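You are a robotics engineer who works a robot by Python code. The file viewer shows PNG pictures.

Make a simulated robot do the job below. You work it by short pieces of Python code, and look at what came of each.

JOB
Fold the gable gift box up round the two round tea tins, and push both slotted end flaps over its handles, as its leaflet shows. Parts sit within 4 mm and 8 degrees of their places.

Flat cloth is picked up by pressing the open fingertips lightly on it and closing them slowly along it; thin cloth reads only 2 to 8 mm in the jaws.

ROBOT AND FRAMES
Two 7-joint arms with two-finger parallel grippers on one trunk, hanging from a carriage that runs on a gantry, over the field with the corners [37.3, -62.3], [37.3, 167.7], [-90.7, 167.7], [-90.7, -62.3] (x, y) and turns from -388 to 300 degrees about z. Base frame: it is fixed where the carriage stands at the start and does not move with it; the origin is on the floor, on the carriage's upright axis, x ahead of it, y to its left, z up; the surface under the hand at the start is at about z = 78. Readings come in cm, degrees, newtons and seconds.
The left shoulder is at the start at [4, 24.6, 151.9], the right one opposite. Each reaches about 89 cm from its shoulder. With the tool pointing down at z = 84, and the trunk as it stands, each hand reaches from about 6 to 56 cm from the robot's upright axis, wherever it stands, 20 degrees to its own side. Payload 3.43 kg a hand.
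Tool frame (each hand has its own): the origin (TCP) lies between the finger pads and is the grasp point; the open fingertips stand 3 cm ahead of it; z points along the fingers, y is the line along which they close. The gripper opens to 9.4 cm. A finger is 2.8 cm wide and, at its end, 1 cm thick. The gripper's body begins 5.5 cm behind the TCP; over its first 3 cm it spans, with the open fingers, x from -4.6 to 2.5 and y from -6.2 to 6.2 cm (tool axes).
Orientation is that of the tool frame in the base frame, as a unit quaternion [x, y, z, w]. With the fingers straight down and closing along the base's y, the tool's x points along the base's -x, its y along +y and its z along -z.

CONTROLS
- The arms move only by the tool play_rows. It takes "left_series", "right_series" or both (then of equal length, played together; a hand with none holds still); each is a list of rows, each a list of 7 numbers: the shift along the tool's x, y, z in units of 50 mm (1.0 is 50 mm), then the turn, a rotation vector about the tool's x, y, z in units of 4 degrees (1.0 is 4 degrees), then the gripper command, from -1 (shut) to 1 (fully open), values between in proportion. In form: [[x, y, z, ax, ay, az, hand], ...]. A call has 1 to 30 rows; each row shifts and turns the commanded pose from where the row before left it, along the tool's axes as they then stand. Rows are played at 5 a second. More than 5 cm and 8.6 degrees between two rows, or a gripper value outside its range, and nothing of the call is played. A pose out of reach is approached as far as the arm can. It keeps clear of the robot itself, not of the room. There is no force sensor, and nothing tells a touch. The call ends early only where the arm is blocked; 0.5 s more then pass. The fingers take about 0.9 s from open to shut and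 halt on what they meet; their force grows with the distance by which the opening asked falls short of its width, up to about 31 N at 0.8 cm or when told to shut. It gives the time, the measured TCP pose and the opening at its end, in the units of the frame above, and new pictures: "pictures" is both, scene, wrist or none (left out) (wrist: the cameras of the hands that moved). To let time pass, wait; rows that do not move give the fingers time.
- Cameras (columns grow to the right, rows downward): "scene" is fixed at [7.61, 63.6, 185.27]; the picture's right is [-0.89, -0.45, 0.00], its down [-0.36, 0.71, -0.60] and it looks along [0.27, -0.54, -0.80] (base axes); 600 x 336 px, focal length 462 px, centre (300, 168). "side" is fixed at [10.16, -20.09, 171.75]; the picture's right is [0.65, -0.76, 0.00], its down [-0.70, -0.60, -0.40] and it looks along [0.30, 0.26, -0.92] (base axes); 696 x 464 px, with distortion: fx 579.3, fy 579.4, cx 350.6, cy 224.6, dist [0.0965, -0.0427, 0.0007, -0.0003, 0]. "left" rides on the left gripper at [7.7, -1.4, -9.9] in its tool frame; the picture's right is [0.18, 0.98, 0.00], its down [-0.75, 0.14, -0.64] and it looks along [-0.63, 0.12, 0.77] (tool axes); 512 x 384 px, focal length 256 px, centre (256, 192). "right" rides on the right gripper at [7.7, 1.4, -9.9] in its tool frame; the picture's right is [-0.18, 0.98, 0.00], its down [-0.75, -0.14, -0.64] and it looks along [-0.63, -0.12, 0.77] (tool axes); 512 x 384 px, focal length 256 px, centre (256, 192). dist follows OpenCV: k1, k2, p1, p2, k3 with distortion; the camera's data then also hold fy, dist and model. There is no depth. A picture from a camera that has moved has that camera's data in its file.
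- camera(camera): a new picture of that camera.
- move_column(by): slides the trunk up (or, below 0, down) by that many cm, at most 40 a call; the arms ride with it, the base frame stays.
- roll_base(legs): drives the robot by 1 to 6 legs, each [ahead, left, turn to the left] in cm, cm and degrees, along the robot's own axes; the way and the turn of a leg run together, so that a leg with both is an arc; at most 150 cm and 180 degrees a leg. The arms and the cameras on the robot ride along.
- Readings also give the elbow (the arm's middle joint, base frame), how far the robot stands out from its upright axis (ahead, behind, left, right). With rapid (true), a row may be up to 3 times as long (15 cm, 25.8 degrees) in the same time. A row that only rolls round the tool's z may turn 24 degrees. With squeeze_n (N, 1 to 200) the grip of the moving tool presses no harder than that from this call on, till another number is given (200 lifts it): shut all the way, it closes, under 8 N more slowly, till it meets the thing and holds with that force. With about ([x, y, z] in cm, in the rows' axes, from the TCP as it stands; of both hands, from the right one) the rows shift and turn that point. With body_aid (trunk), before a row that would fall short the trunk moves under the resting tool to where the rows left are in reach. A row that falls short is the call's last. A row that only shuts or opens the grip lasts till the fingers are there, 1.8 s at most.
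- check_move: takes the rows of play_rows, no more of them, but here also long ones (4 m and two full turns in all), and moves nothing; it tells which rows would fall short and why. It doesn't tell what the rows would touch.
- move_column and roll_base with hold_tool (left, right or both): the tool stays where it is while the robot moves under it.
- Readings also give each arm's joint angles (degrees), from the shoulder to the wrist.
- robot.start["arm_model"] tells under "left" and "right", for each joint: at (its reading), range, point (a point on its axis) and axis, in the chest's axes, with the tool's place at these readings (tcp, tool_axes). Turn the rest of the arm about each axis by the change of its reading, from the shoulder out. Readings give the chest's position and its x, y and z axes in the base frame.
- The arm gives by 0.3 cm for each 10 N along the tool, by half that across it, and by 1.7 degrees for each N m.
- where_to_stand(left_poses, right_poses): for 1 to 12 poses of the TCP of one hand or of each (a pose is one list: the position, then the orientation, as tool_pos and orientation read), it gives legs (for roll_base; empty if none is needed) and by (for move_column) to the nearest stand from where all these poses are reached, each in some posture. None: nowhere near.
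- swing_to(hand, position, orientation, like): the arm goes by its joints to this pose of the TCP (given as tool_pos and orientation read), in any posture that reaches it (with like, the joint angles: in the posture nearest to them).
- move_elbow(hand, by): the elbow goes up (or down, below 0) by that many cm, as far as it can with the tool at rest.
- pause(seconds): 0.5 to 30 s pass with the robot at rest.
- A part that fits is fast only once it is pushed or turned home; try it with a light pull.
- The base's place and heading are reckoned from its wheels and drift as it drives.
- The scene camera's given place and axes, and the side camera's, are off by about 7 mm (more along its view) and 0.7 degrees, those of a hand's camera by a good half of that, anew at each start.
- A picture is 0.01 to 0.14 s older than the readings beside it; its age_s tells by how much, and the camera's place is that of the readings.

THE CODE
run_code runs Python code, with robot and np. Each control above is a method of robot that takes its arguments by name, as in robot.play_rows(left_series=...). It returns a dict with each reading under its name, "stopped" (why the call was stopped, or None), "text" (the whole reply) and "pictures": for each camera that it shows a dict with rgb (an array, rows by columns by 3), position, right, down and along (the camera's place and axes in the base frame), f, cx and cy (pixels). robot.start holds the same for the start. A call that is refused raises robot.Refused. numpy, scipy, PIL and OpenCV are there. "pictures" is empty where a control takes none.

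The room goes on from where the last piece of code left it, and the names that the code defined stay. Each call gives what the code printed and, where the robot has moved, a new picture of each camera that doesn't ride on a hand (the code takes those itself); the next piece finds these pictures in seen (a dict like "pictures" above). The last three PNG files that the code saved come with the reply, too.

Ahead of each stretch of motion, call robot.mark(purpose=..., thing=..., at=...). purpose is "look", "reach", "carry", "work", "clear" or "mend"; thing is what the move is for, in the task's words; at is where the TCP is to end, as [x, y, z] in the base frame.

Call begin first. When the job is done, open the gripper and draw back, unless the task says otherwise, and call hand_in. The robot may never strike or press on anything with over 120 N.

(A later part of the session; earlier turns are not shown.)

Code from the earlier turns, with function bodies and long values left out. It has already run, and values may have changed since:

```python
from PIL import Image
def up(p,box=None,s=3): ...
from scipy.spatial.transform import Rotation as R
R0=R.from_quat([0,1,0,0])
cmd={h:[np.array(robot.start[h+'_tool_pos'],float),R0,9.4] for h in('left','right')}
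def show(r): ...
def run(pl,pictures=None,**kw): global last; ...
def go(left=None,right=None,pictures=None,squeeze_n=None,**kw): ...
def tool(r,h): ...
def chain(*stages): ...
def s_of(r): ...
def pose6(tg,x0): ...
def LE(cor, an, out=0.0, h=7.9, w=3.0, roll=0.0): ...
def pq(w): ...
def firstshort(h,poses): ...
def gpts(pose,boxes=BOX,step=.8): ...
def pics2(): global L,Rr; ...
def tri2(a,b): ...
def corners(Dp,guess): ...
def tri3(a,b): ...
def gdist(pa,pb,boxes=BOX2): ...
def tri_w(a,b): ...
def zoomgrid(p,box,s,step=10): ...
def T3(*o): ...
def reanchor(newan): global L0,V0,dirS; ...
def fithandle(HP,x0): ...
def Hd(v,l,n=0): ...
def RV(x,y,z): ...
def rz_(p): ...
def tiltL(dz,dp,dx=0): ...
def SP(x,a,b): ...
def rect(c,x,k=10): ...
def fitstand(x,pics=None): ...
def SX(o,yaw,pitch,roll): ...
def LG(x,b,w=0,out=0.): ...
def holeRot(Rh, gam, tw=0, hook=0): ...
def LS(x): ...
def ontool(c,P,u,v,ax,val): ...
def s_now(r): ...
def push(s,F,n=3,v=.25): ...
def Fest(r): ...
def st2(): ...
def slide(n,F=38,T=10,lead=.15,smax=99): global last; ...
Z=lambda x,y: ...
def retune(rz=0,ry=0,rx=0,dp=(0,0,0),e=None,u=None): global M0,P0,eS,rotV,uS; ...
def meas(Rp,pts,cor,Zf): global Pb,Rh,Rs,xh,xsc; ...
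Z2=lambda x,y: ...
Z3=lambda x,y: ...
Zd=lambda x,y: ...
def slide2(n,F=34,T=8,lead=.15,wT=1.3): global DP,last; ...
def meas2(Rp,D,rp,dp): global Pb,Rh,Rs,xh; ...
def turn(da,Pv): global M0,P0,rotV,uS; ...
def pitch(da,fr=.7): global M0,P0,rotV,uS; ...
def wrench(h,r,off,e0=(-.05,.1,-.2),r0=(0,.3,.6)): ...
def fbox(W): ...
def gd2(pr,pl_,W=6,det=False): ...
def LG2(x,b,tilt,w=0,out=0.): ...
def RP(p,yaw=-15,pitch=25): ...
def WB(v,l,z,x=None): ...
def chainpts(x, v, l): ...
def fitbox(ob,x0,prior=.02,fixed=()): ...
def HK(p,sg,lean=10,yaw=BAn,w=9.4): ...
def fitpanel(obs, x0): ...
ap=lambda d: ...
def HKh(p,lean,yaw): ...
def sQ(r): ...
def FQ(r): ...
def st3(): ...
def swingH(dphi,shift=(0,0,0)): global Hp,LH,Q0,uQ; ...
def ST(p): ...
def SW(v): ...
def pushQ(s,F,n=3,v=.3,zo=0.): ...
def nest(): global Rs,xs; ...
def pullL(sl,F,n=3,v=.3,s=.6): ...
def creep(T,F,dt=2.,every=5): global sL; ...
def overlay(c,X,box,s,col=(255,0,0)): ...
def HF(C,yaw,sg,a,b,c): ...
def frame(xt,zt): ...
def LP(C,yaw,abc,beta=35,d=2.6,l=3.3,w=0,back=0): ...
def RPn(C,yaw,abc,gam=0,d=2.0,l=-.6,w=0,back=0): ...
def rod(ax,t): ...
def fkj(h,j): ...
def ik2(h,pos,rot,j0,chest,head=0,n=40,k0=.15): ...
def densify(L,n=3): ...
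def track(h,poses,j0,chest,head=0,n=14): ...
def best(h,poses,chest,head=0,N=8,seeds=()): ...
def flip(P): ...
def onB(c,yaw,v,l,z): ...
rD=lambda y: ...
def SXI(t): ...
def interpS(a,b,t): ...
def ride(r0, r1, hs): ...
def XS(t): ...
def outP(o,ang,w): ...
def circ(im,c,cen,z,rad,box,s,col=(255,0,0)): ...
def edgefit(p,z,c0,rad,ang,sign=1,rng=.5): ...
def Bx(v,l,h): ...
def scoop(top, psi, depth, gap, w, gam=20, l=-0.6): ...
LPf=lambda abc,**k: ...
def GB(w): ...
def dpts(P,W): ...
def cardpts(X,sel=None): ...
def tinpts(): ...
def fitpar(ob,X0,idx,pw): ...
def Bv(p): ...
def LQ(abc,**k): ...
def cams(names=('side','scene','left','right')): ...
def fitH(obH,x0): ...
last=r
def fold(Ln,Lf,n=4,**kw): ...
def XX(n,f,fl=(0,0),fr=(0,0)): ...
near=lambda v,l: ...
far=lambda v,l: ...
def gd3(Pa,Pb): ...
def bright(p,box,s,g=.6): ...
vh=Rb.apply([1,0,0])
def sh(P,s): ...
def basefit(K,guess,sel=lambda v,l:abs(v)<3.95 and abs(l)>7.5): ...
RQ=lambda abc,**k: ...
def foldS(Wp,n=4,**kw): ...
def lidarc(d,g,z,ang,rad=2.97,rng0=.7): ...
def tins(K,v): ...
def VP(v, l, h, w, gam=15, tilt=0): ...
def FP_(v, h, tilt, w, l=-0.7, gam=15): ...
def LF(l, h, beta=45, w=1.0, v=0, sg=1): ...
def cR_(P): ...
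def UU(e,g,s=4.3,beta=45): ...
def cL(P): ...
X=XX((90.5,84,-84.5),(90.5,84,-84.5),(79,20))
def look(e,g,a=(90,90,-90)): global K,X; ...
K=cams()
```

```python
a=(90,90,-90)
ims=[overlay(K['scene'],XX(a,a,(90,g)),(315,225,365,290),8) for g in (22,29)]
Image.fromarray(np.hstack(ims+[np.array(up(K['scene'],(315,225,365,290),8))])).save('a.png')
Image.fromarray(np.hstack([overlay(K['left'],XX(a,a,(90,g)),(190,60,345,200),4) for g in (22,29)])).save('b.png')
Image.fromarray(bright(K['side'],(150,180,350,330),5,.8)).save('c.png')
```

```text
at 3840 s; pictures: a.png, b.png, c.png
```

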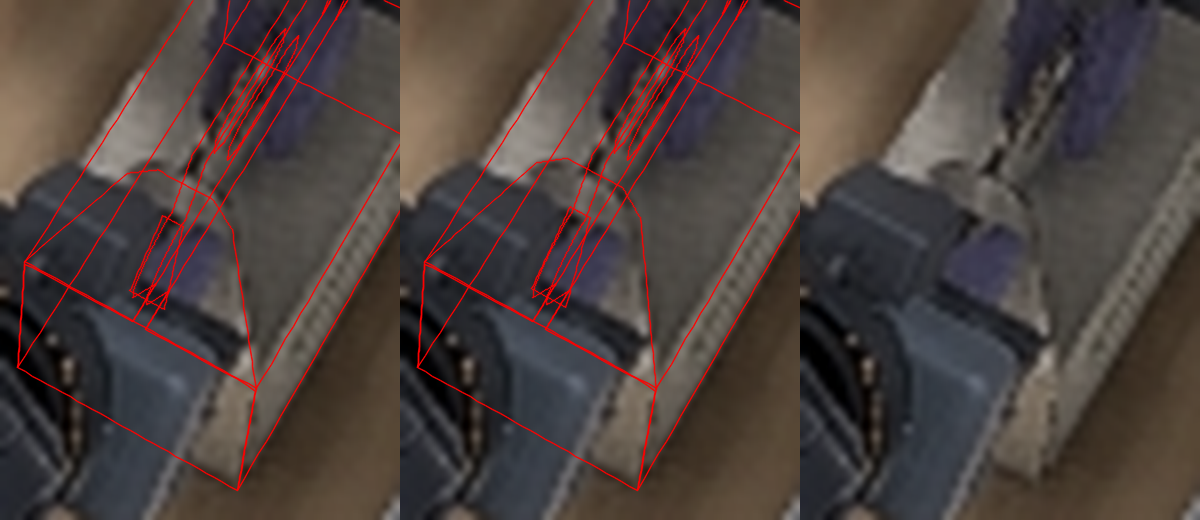

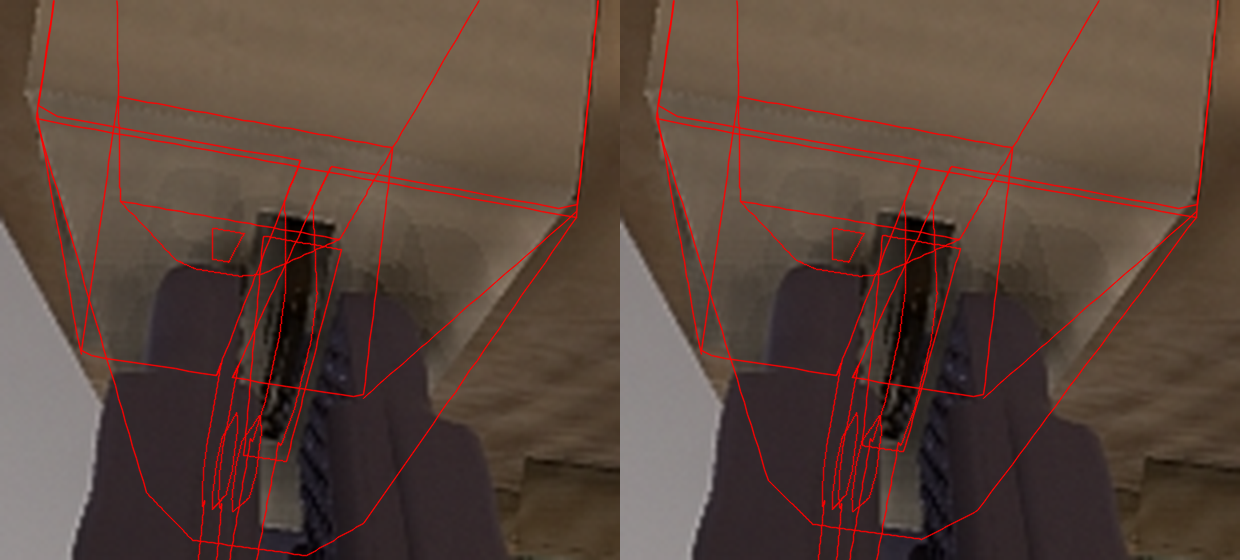

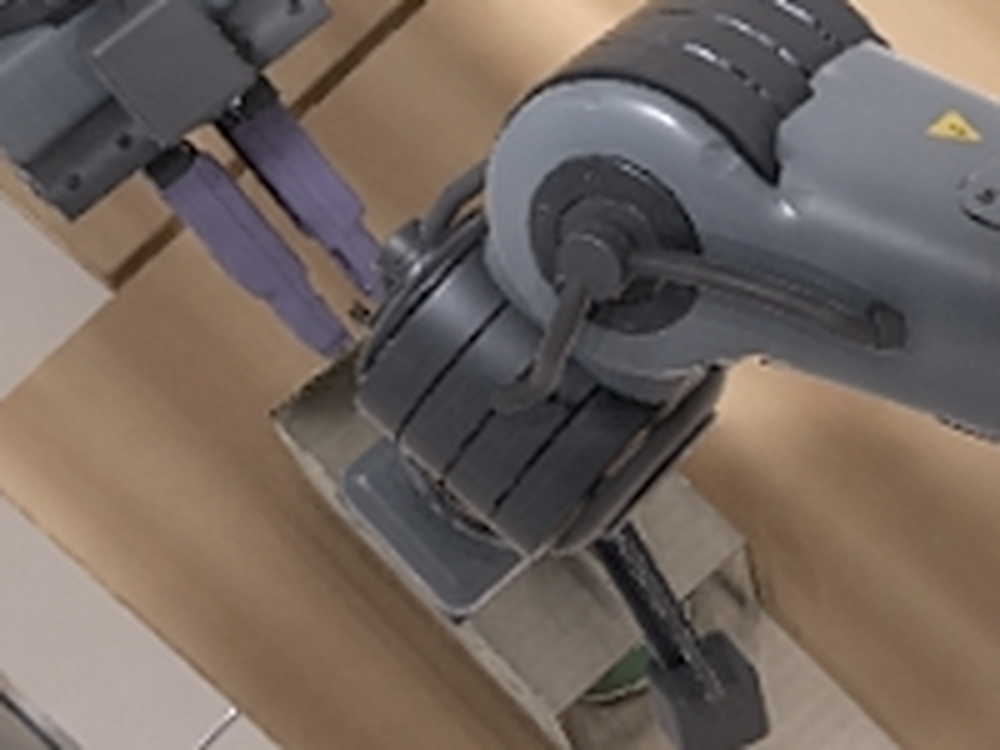

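```python
Image.fromarray(bright(K['right'],(190,20,300,210),6,.9)).save('a.png')
Image.fromarray(overlay(K['right'],XX(a,a,(90,29)),(120,0,350,230),4)).save('b.png')
Image.fromarray(bright(K['left'],(235,105,290,200),10,.5)).save('c.png')
import os; print(os.listdir('.'))
```

```text
['now.json', '.link', 'r.png', '.new', 'a.png', '.mark', 'c.png', 's.png', 'scene.png', 'sc.png', '.shown', 'd.png', 'l0.png', 'l.png', 'printed.txt', 'left.png', 'pics', 'r0.png', 'o.png', 'f.png', 'side.png', 'b.png']
at 3840 s; pictures: a.png, b.png, c.png
```

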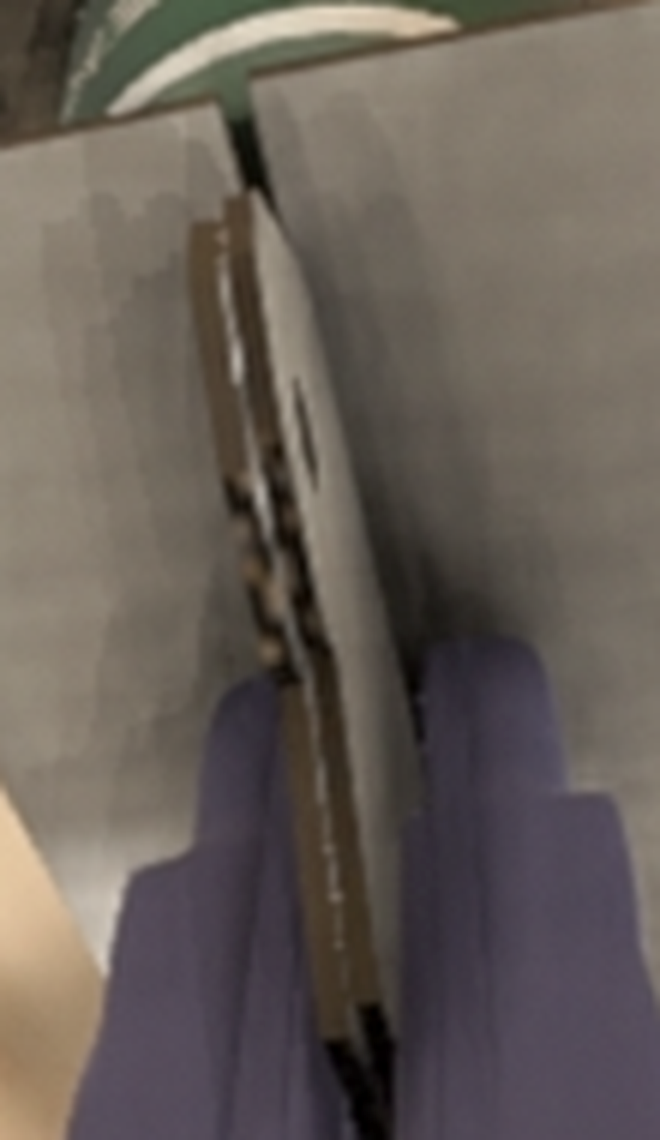

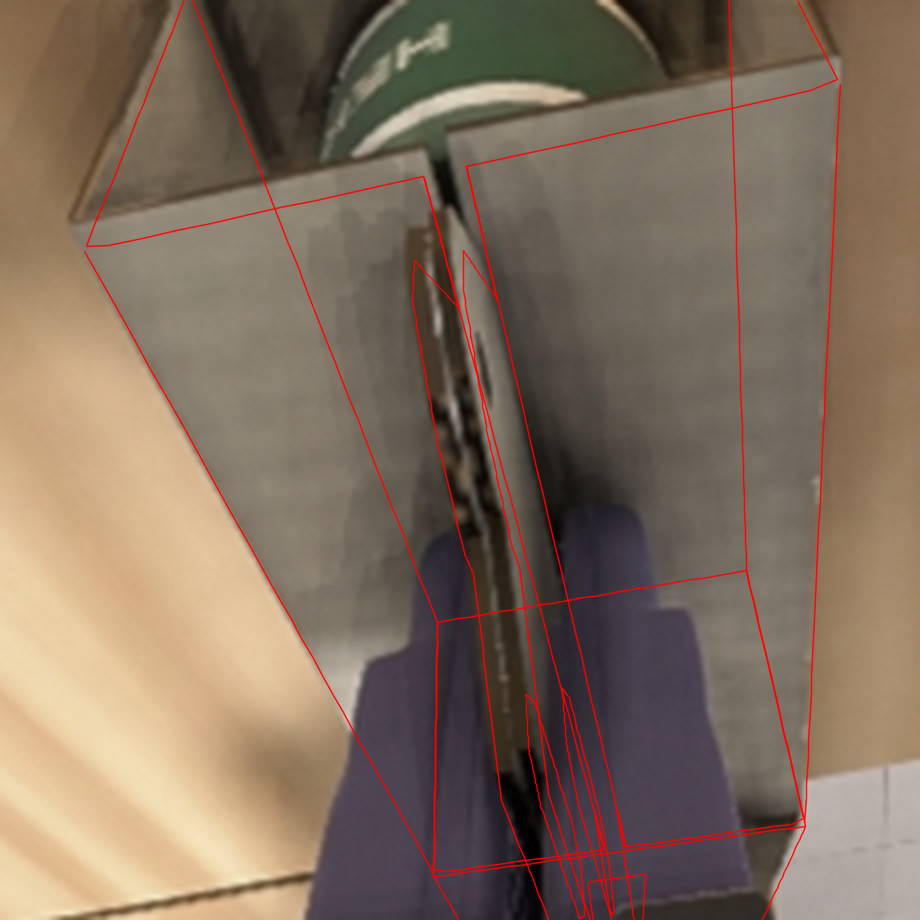

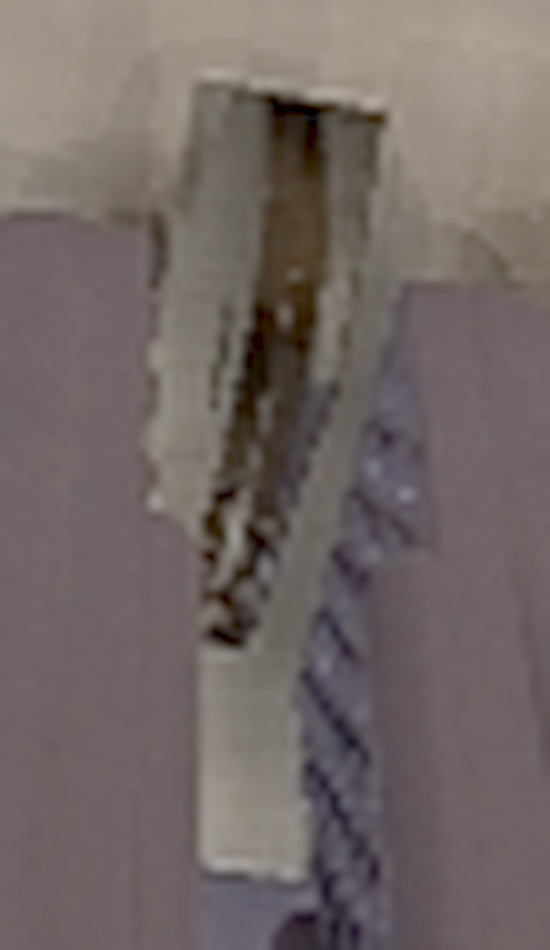

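```python
PL=cL(LF(*UU(90,32.5),45,1.2)); PR=cR_(VP(0,-.7,7.15,0))
robot.mark(purpose='work',thing='left slotted end flap',at=list(PL[0]))
p0=np.array(last['left_tool_pos'])
r=run(chain(({'right':[PR]},dict(nmin=2)),({'left':[PL]},dict(nmin=3))))
print(Bv(tool(last,'left')[0]),Bv(tool(last,'right')[0]),np.array(last['left_tool_pos'])-p0)
K0=K;K=cams()
Image.fromarray(np.hstack([bright(k['left'],(190,60,345,210),4,.6) for k in(K0,K)])).save('a.png')
Image.fromarray(np.hstack([bright(k['scene'],(315,215,375,290),9,.8) for k in(K0,K)])).save('b.png')
```

```text
left [22.96 18.56 90.43] err [0.2787 0.2779 0.1476] rot err [-0.3 -0.  -0.2] w 1.21 j [27.4, 66.3, -78.5, 124.6, -32.2, -4.9, 26.4]
right [22.28  9.06 88.51] err [ 0.1808 -0.0726  0.2422] rot err [ 0.1 -0.  -0.1] w 0.78 j [61.5, 14.5, -108.5, 115.9, -60.4, -38.8, 95.4]
t 3841.1 stopped None chest [0.22, 5.81, 135.82]
[-0.0094  7.98   12.21  ] [ 0.0664 -1.544  10.29  ] [ 0.08 -0.3   0.03]
at 3841 s; pictures: scene, side, a.png, b.png
```

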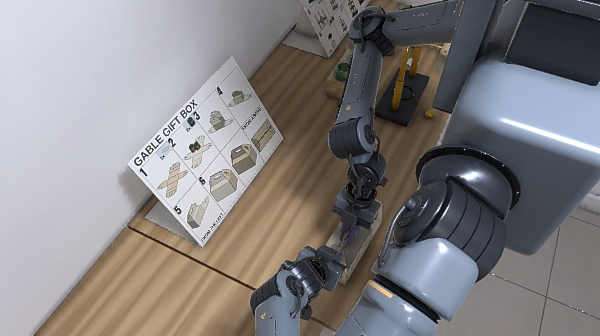

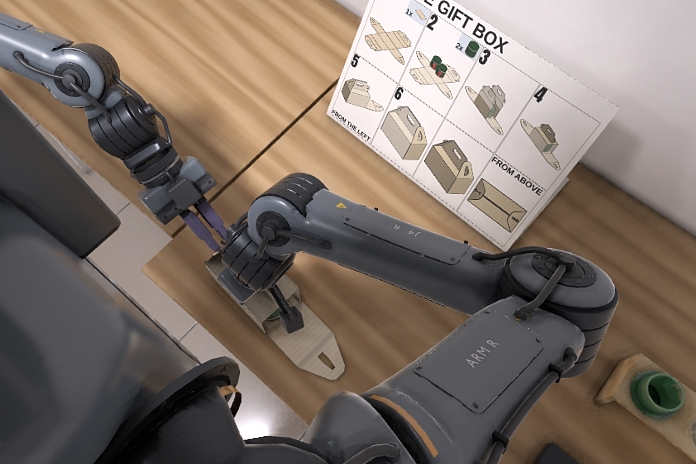

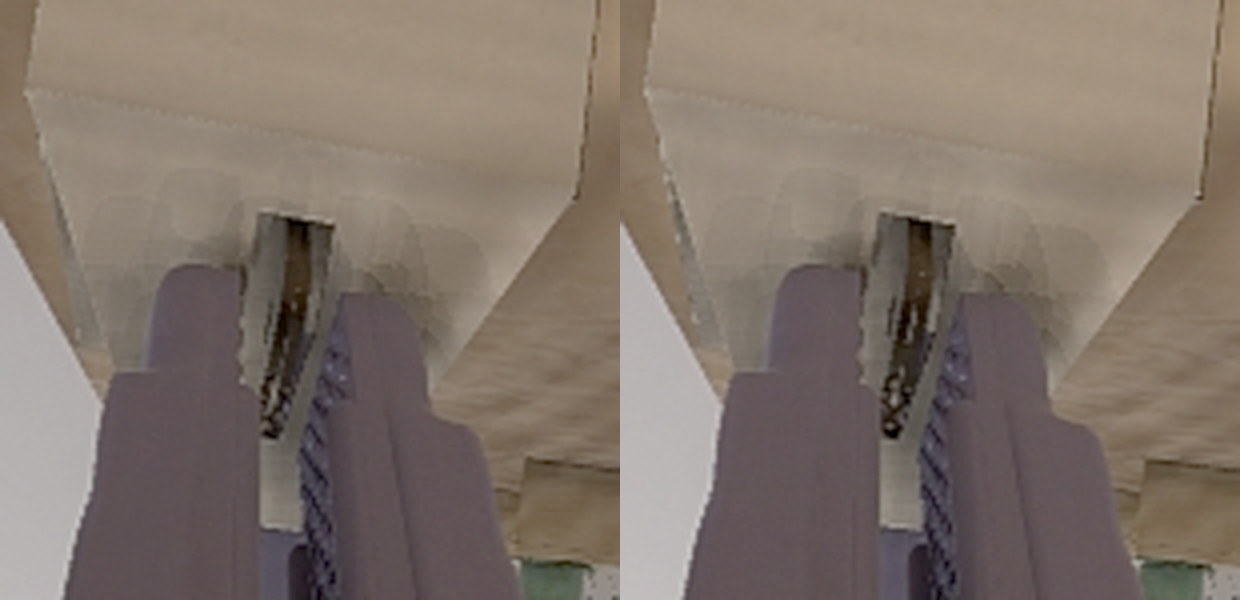

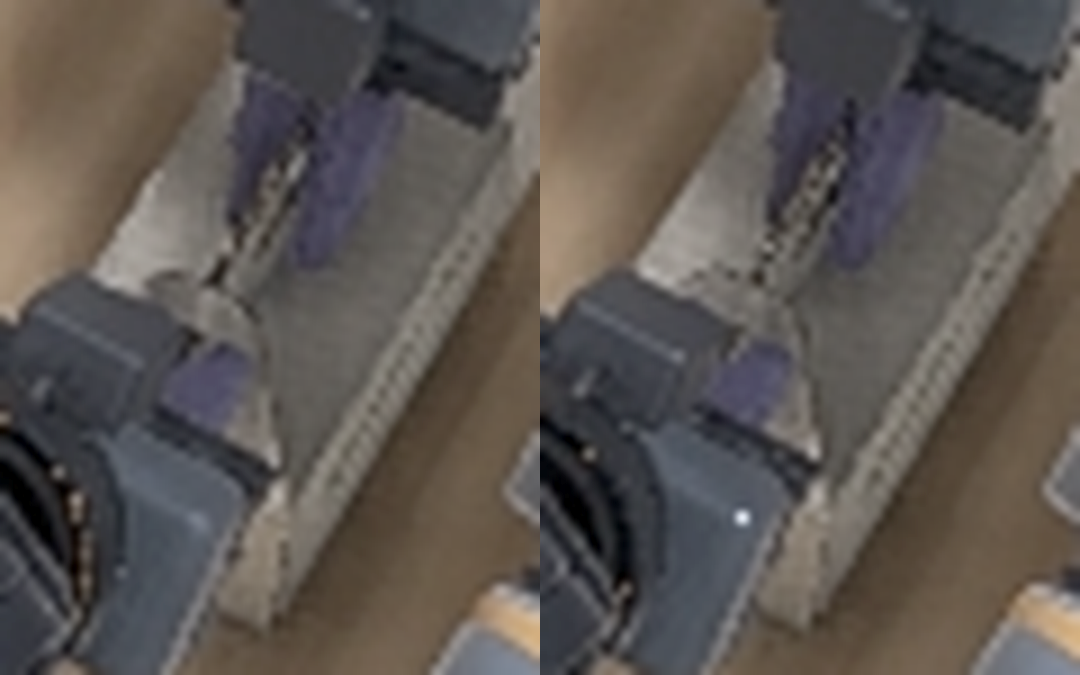

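```python
PL=cL(LF(*UU(90,35),45,1.2))
robot.mark(purpose='work',thing='left slotted end flap',at=list(PL[0]))
p0=np.array(last['left_tool_pos'])
r=run(chain(({'left':[PL]},dict(nmin=3))))
print(Bv(tool(last,'left')[0]),Bv(tool(last,'right')[0]),np.array(last['left_tool_pos'])-p0)
K0=K;K=cams()
Image.fromarray(np.hstack([bright(k['left'],(190,60,345,210),4,.6) for k in(K0,K)])).save('a.png')
Image.fromarray(np.hstack([bright(k['scene'],(315,215,375,290),9,.8) for k in(K0,K)])).save('b.png')
```

```text
left [22.93 18.37 90.2 ] err [0.2613 0.2463 0.0174] rot err [-0.2 -0.1 -0.1] w 1.21 j [27.3, 66.0, -78.5, 124.6, -32.2, -5.3, 26.4]
right [22.28  9.06 88.51] err [ 0.1808 -0.0726  0.2422] rot err [ 0.3 -0.1 -0. ] w 0.78 j [61.5, 14.5, -108.5, 115.9, -60.3, -38.9, 95.3]
t 3841.7 stopped None chest [0.22, 5.81, 135.82]
[-0.0242  7.7882 11.98  ] [ 0.0664 -1.544  10.29  ] [-0.03 -0.19 -0.23]
at 3842 s; pictures: scene, side, a.png, b.png
```

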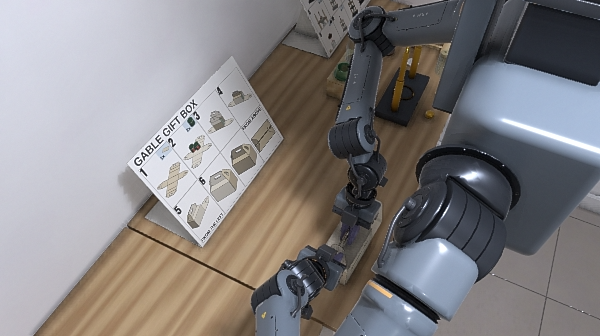

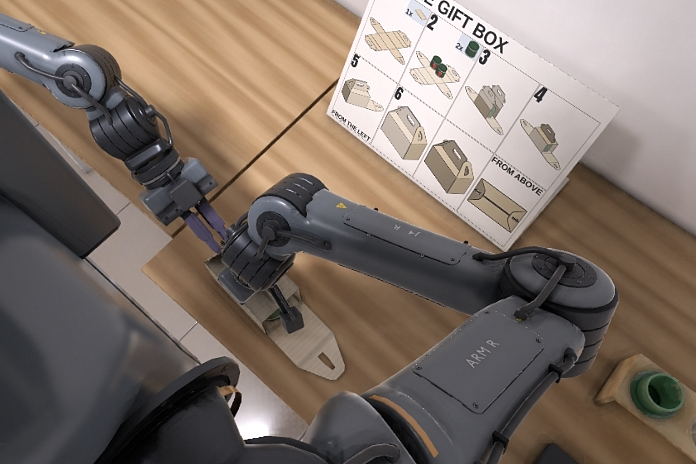

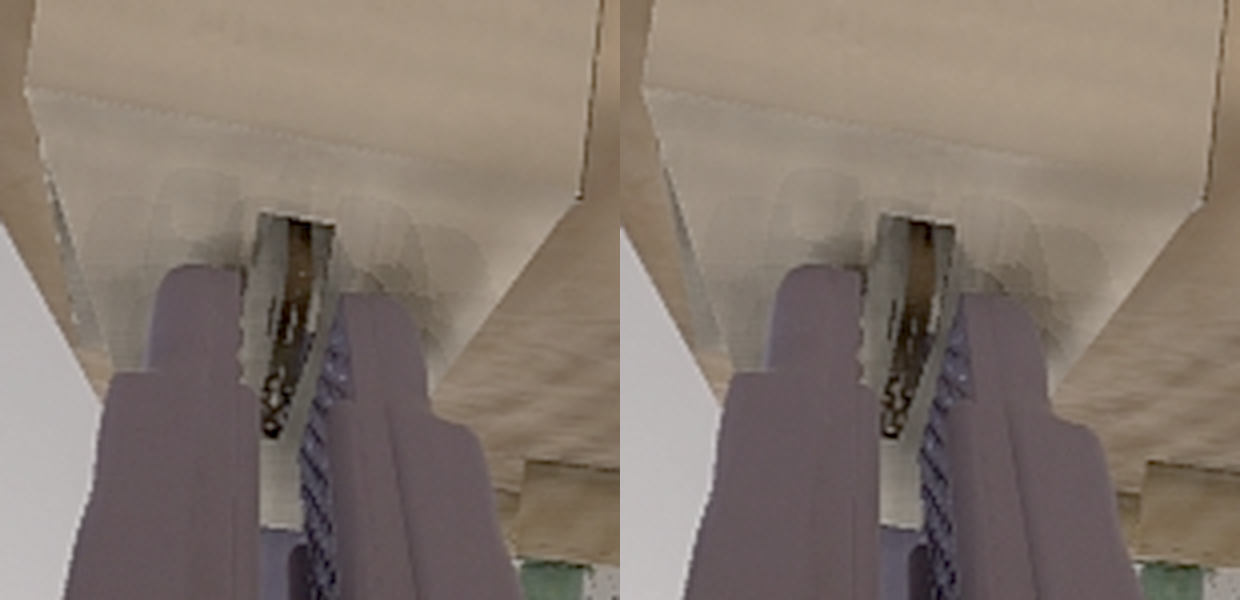

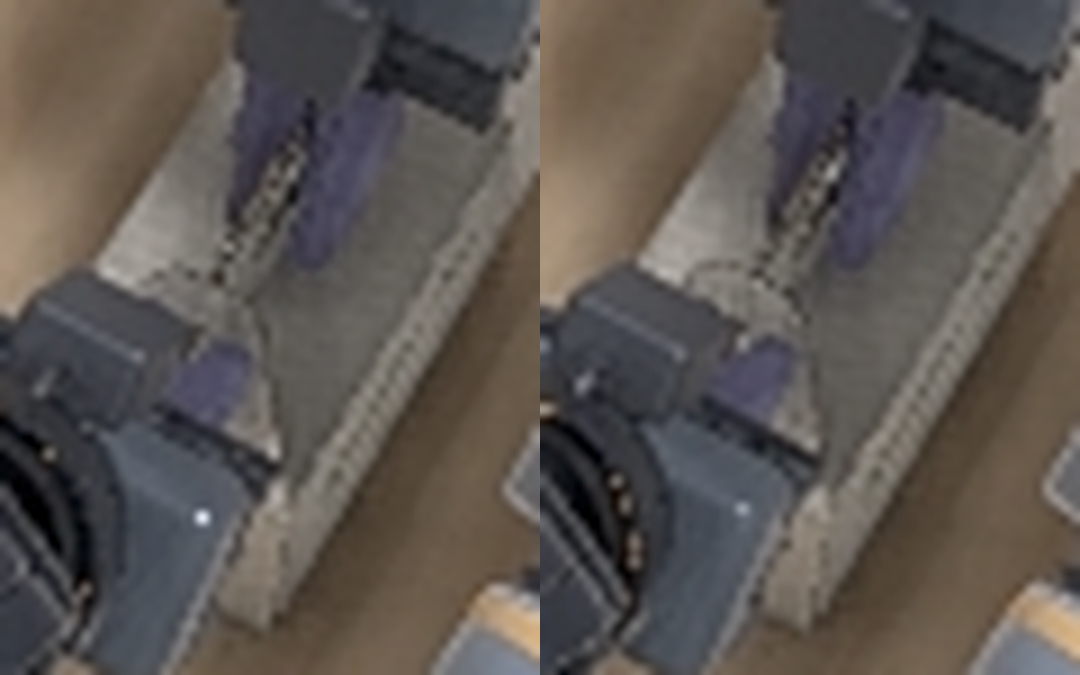

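```python
PL=cL(LF(*UU(90,38.5),45,1.2))
robot.mark(purpose='work',thing='left slotted end flap',at=list(PL[0]))
p0=np.array(last['left_tool_pos'])
r=run(chain(({'left':[PL]},dict(nmin=3))))
print(Bv(tool(last,'left')[0]),Bv(tool(last,'right')[0]),np.array(last['left_tool_pos'])-p0)
K0=K;K=cams()
Image.fromarray(np.hstack([bright(k['left'],(190,60,345,210),4,.6) for k in(K0,K)])).save('a.png')
Image.fromarray(np.hstack([bright(k['scene'],(315,215,375,290),9,.8) for k in(K0,K)])).save('b.png')
```

```text
left [22.94 18.35 90.17] err [0.2884 0.4405 0.1387] rot err [-0.4 -0.2 -0.1] w 1.21 j [27.2, 65.8, -78.5, 124.4, -32.1, -5.0, 26.3]
right [22.29  9.05 88.5 ] err [ 0.1908 -0.0826  0.2322] rot err [ 0.1  0.1 -0.1] w 0.78 j [61.5, 14.6, -108.6, 115.9, -60.3, -38.9, 95.3]
t 3842.5 stopped None chest [0.31, 5.8, 135.97]
[-0.0126  7.7691 11.95  ] [ 0.0772 -1.5532 10.28  ] [ 0.01 -0.02 -0.03]
at 3843 s; pictures: scene, side, a.png, b.png
```

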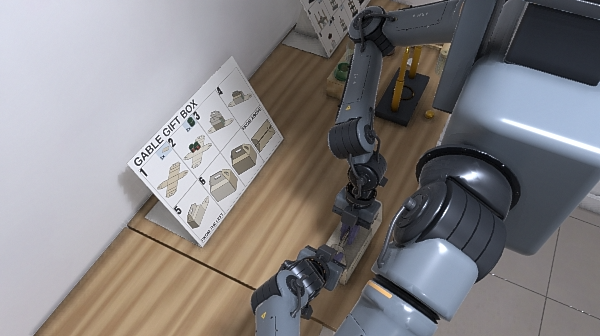

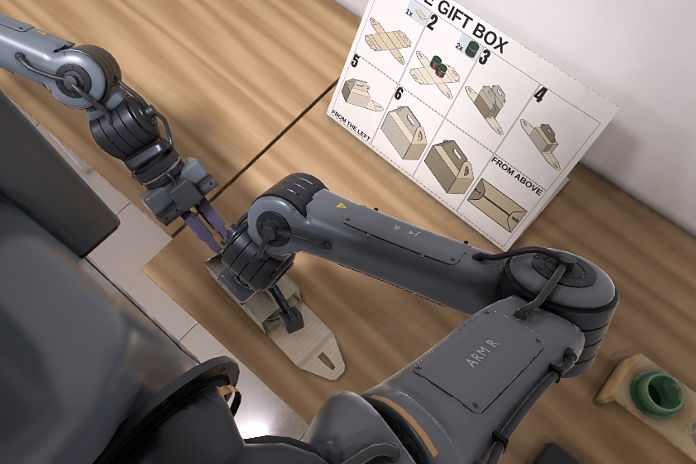

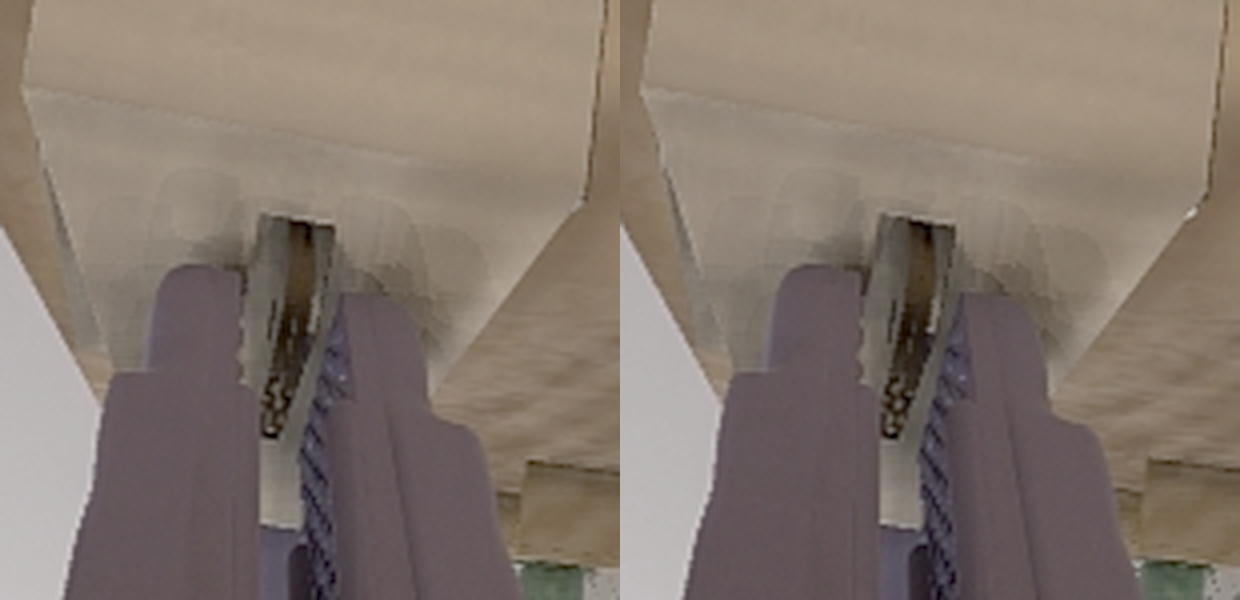

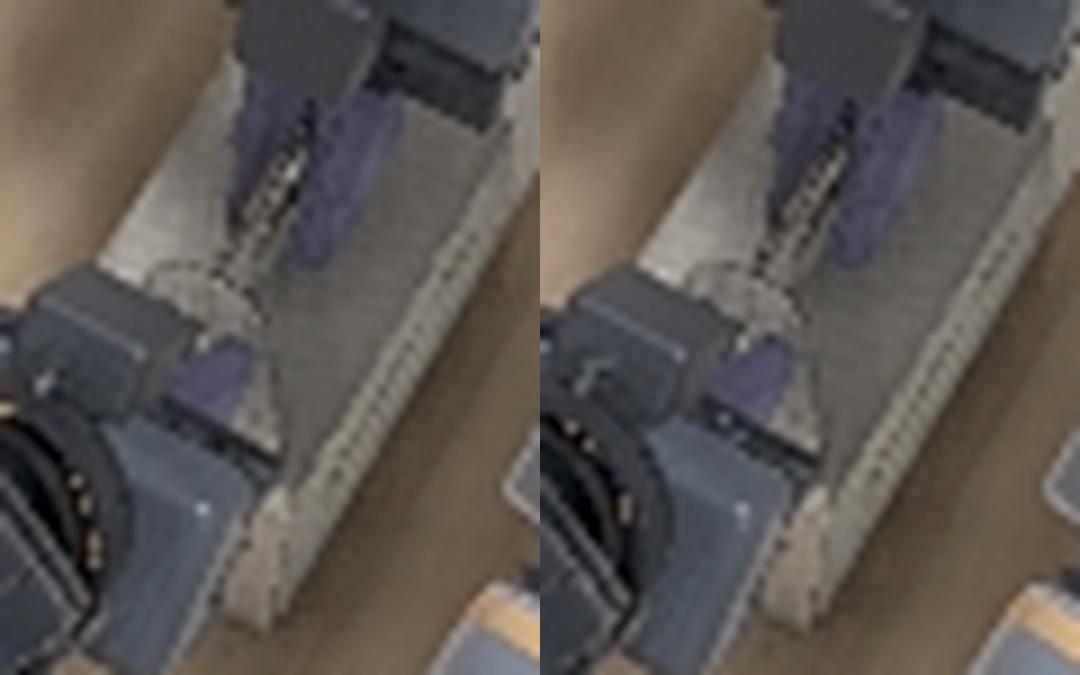

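```python
PR=cR_(VP(0,-.7,7.85,0)); PL1=cL(LF(*UU(90,34),45,1.2)); PL2=cL(LF(*(UU(90,31)+[1.0,.7]),45,1.4))
robot.mark(purpose='clear',thing='left slotted end flap',at=list(PL2[0]))
r=run(chain(({'left':[PL1],'right':[PR]},dict(nmin=3)),({'left':[PL2]},dict(nmin=4))))
print(Bv(tool(last,'left')[0]),Bv(tool(last,'right')[0]))
K0=K;K=cams()
Image.fromarray(np.hstack([bright(k['left'],(190,60,345,210),4,.6) for k in(K0,K)])).save('a.png')
Image.fromarray(np.hstack([bright(k['scene'],(315,215,375,290),9,.8) for k in(K0,K)])).save('b.png')
Image.fromarray(np.hstack([bright(k['side'],(190,220,260,290),8,.8) for k in(K0,K)])).save('c.png')
```

```text
left [22.93 19.44 91.09] err [0.1617 0.064  0.051 ] rot err [-0.1  0.1 -0.2] w 1.9 j [27.7, 68.2, -77.7, 125.7, -33.0, -3.9, 27.1]
right [22.22  9.02 88.92] err [ 0.1208 -0.1126 -0.0478] rot err [ 0.1 -0.1  0. ] w 0.78 j [61.7, 14.3, -108.3, 116.4, -61.2, -38.9, 96.2]
t 3844.8 stopped None chest [0.25, 5.83, 136.04]
[-0.1091  8.8548 12.87  ] [ 0.0098 -1.5887 10.7   ]
at 3845 s; pictures: scene, side, a.png, b.png, c.png
```

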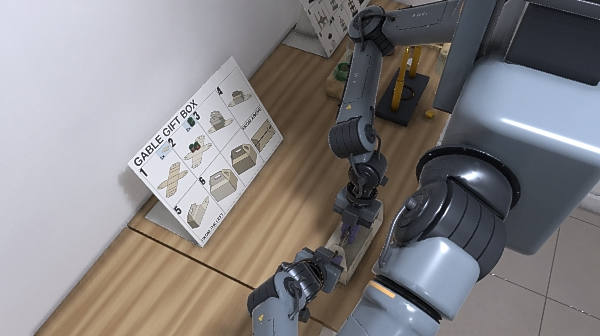

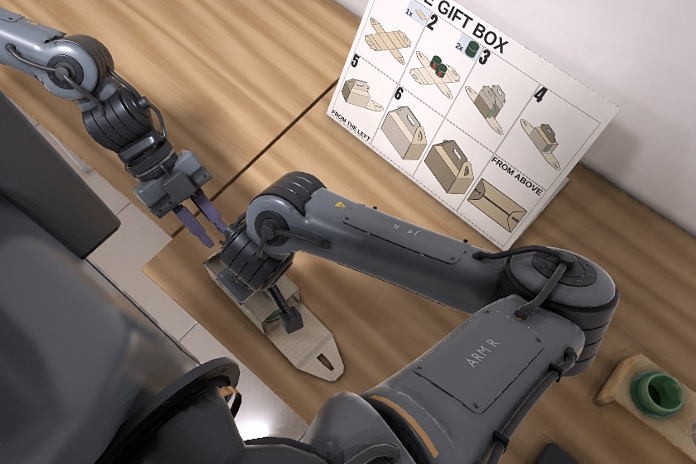

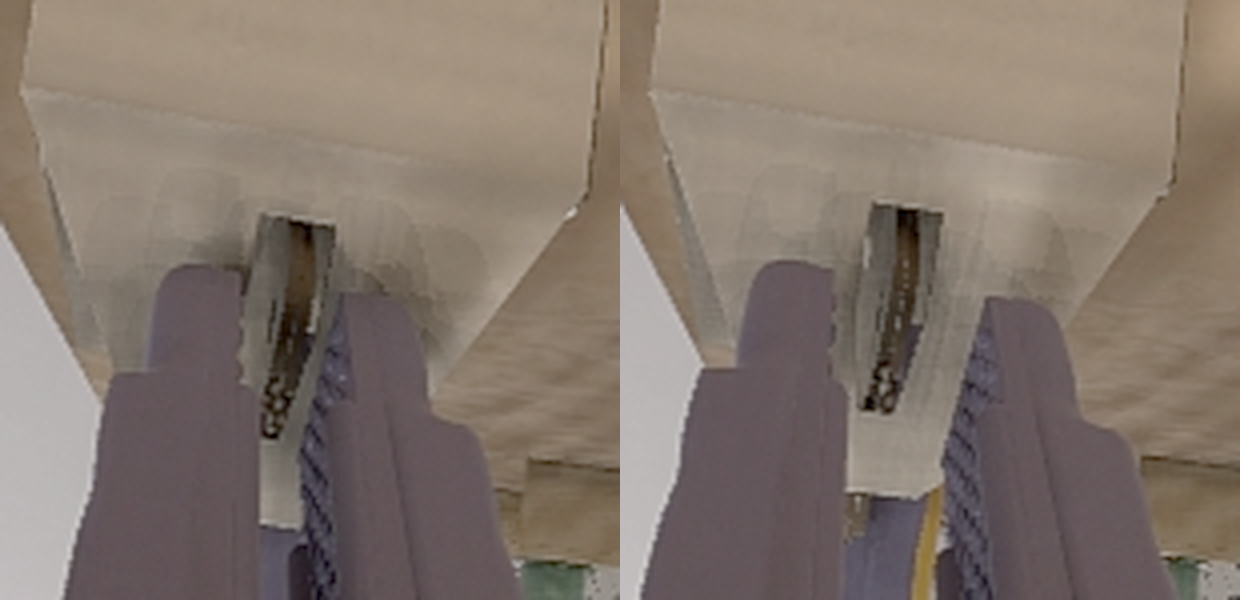

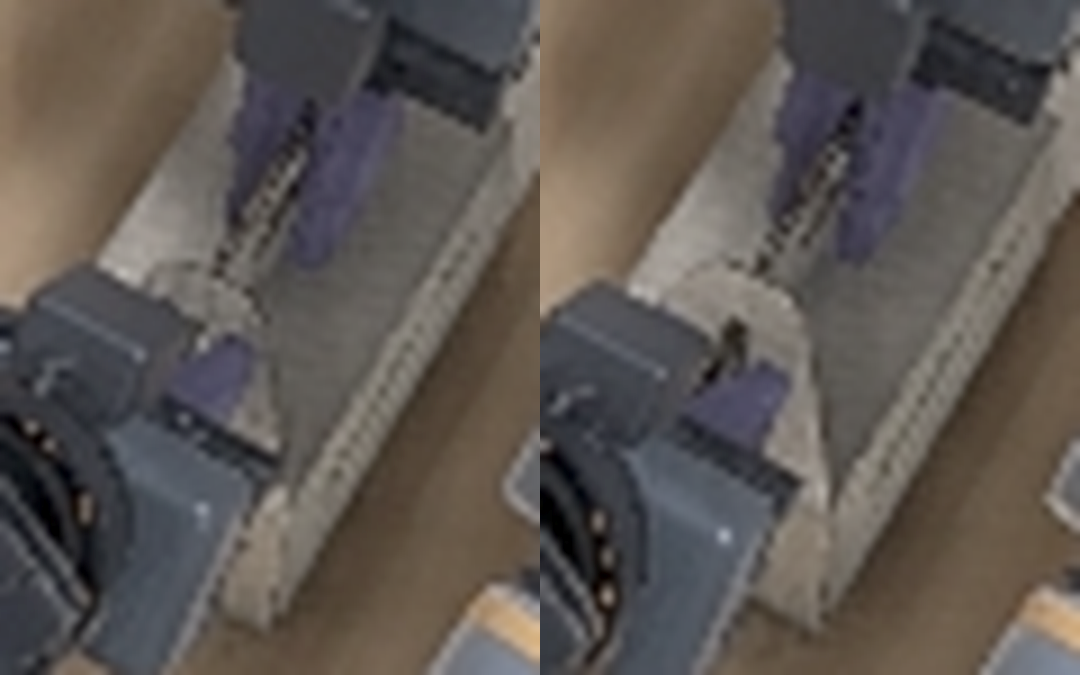

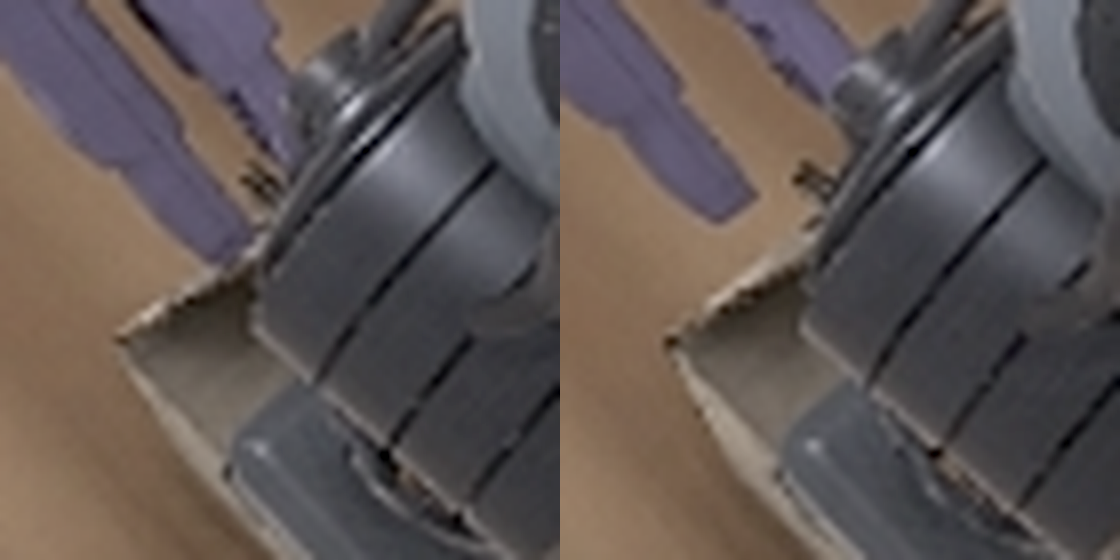

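```python
ch=np.array(last['chest position'])
def EP(n=-.2,w=1.6,g=29,dh=0):
    u=UU(90,g,s=4.25)+n*np.array([np.cos(np.radians(g)),np.sin(np.radians(g))])+[0,dh]
    return LF(*u,g,w)
def tiltP(P,th,dz=0):
    # raise the right end about the left bottom edge
    c=Bx(0,6.85,-.07);Q=R.from_rotvec(-np.radians(th)*vh);return [c+Q.apply(P[0]-c)+[0,0,dz],Q*P[1],P[2]]
print(Bv(tiltP([Bx(0,-19.75,0),R0,0],7)[0]))
Lp=[EP(.8),EP(),tiltP(EP(),7.5)]
js,es,mg=track('left',Lp,last['left_joint angles'],ch);print(js.round(),es.round(2),mg.round())
RF=lambda l,h,w,b=45,v=0: LF(l,h,b,w,v,-1)
Rp=[VP(0,-.7,7.8,2.6),VP(0,-3,9.6,2.6,18),VP(0,-10,10,2,30),RF(19,7,.6),RF(21.5,2.6,.6),RF(18.95,2.35,.6)]+[RF(*UU(e,g),1.2) for e,g in[(14,3),(22,7),(35,12),(52,17),(70,18),(79,20),(84,22),(88,23),(90,29),(90,36)]]
js,es,mg=track('right',Rp,last['right_joint angles'],ch);print(js.round(),es.round(2),mg.round())
for j in js[[4,7,9]]:
    o=fkj('right',j);print(np.array(o[3])+ch)
print([round(gd3(EP(),P),1) for P in Rp])
```

```text
[ -0.     -19.5432   3.2412]
[[ 17.  66. -70. 115. -28.  17.  18.]
 [ 16.  65. -70. 115. -28.  15.  17.]
 [ 14.  65. -69. 109. -27.  27.  14.]] [0. 0. 0.] [29. 29. 35.]
[[  60.   15. -106.  116.  -63.  -40.   95.]
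 [  59.   23. -104.  123.  -61.  -41.   91.]
 [  46.   51.  -99.  131.  -35.  -36.   53.]
 [  32.   72.  -97.  121.  -13.   -2.   23.]
 [  25.   69.  -93.  112.  -12.    4.   19.]
 [  22.   66.  -89.  112.  -13.    0.   19.]
 [  20.   66.  -86.  113.  -14.   -1.   19.]
 [  19.   67.  -83.  117.  -16.   -3.   20.]
 [  19.   68.  -81.  122.  -19.   -7.   23.]
 [  19.   66.  -78.  126.  -22.  -13.   26.]
 [  19.   61.  -76.  128.  -25.  -19.   29.]
 [  18.   58.  -75.  128.  -27.  -22.   31.]
 [  18.   55.  -73.  128.  -28.  -23.   31.]
 [  17.   53.  -72.  127.  -29.  -24.   31.]
 [  16.   52.  -71.  126.  -29.  -25.   31.]
 [  15.   51.  -71.  126.  -30.  -26.   30.]] [0. 0. 0. 0. 0. 0. 0. 0. 0. 0. 0. 0. 0. 0. 0. 0.] [21. 21. 13. 23. 32. 32. 31. 27. 22. 18. 16. 16. 16. 17. 18. 18.]
[[  4.25   -11.49   136.04  ]
 [  4.25   -18.79   136.04  ]
 [  5.773  -28.3033 132.8128]
 [ 10.4116 -49.4127 122.5571]
 [ 18.7438 -32.4882 101.2221]
 [ 19.3181 -27.322   95.3864]
 [ 19.6266 -23.4451  91.4973]]
[[  4.25   -11.49   136.04  ]
 [  4.25   -18.79   136.04  ]
 [  5.5306 -28.1445 132.2864]
 [  9.7788 -48.7671 120.9301]
 [ 19.3024 -29.3115 102.4414]
 [ 19.621  -23.5162  97.2081]
 [ 19.9295 -19.6393  93.3191]]
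[[  4.25   -11.49   136.04  ]
 [  4.25   -18.79   136.04  ]
 [  5.5963 -28.0413 132.0603]
 [ 10.2467 -48.3707 120.3389]
 [ 20.243  -25.3957 106.8009]
 [ 19.9917 -18.8584 102.526 ]
 [ 20.3002 -14.9815  98.6369]]
[np.float64(4.7), np.float64(6.5), np.float64(13.5), np.float64(24.1), np.float64(27.5), np.float64(25.2), np.float64(24.7), np.float64(23.3), np.float64(20.9), np.float64(17.8), np.float64(14.3), np.float64(12.4), np.float64(11.3), np.float64(10.4), np.float64(9.6), np.float64(9.1)]
at 3845 s; pictures: none, as the robot has not moved
```

```python
def cL2(P): return [P[0]-[.17,0.08,.05],P[1],P[2]]
PL=cL2(EP(-.15,1.9)); PR=cR_(VP(0,-.7,7.66,0));cmd['left'][2]=1.9
robot.mark(purpose='reach',thing='ears of the handles in the left slot',at=list(PL[0]))
pl=chain(({'left':[cL2(EP(.5,1.9)),PL],'right':[PR,PR]},dict(nmin=7,w=4)))
r=run(pl)
print(Bv(tool(last,'left')[0]),Bv(tool(last,'right')[0]))
K0=K;K=cams()
X=XX(a,a,(90,29))
Image.fromarray(np.hstack([bright(K['left'],(170,40,365,220),3,.6),overlay(K['left'],X,(170,40,365,220),3)])).save('a.png')
Image.fromarray(np.hstack([bright(k['scene'],(315,215,375,290),9,.8) for k in(K0,K)])).save('b.png')
Image.fromarray(np.hstack([bright(k['side'],(190,220,260,290),8,.8) for k in(K0,K)])).save('c.png')
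```

```text
left [22.96 18.7  89.36] err [ 0.1538  0.1351 -0.0626] rot err [-0.4 -0.2 -0.3] w 1.91 j [22.4, 65.8, -78.3, 114.9, -24.1, 16.5, 18.7]
right [22.14  9.15 88.85] err [0.0408 0.0174 0.0722] rot err [ 0.3 -0.2  0.1] w 0.78 j [61.6, 14.3, -108.4, 116.1, -60.9, -39.1, 95.8]
t 3846.7 stopped None chest [0.24, 5.85, 136.05]
[-0.0205  8.1195 11.14  ] [-0.0803 -1.4654 10.63  ]
at 3847 s; pictures: scene, side, a.png, b.png, c.png
```

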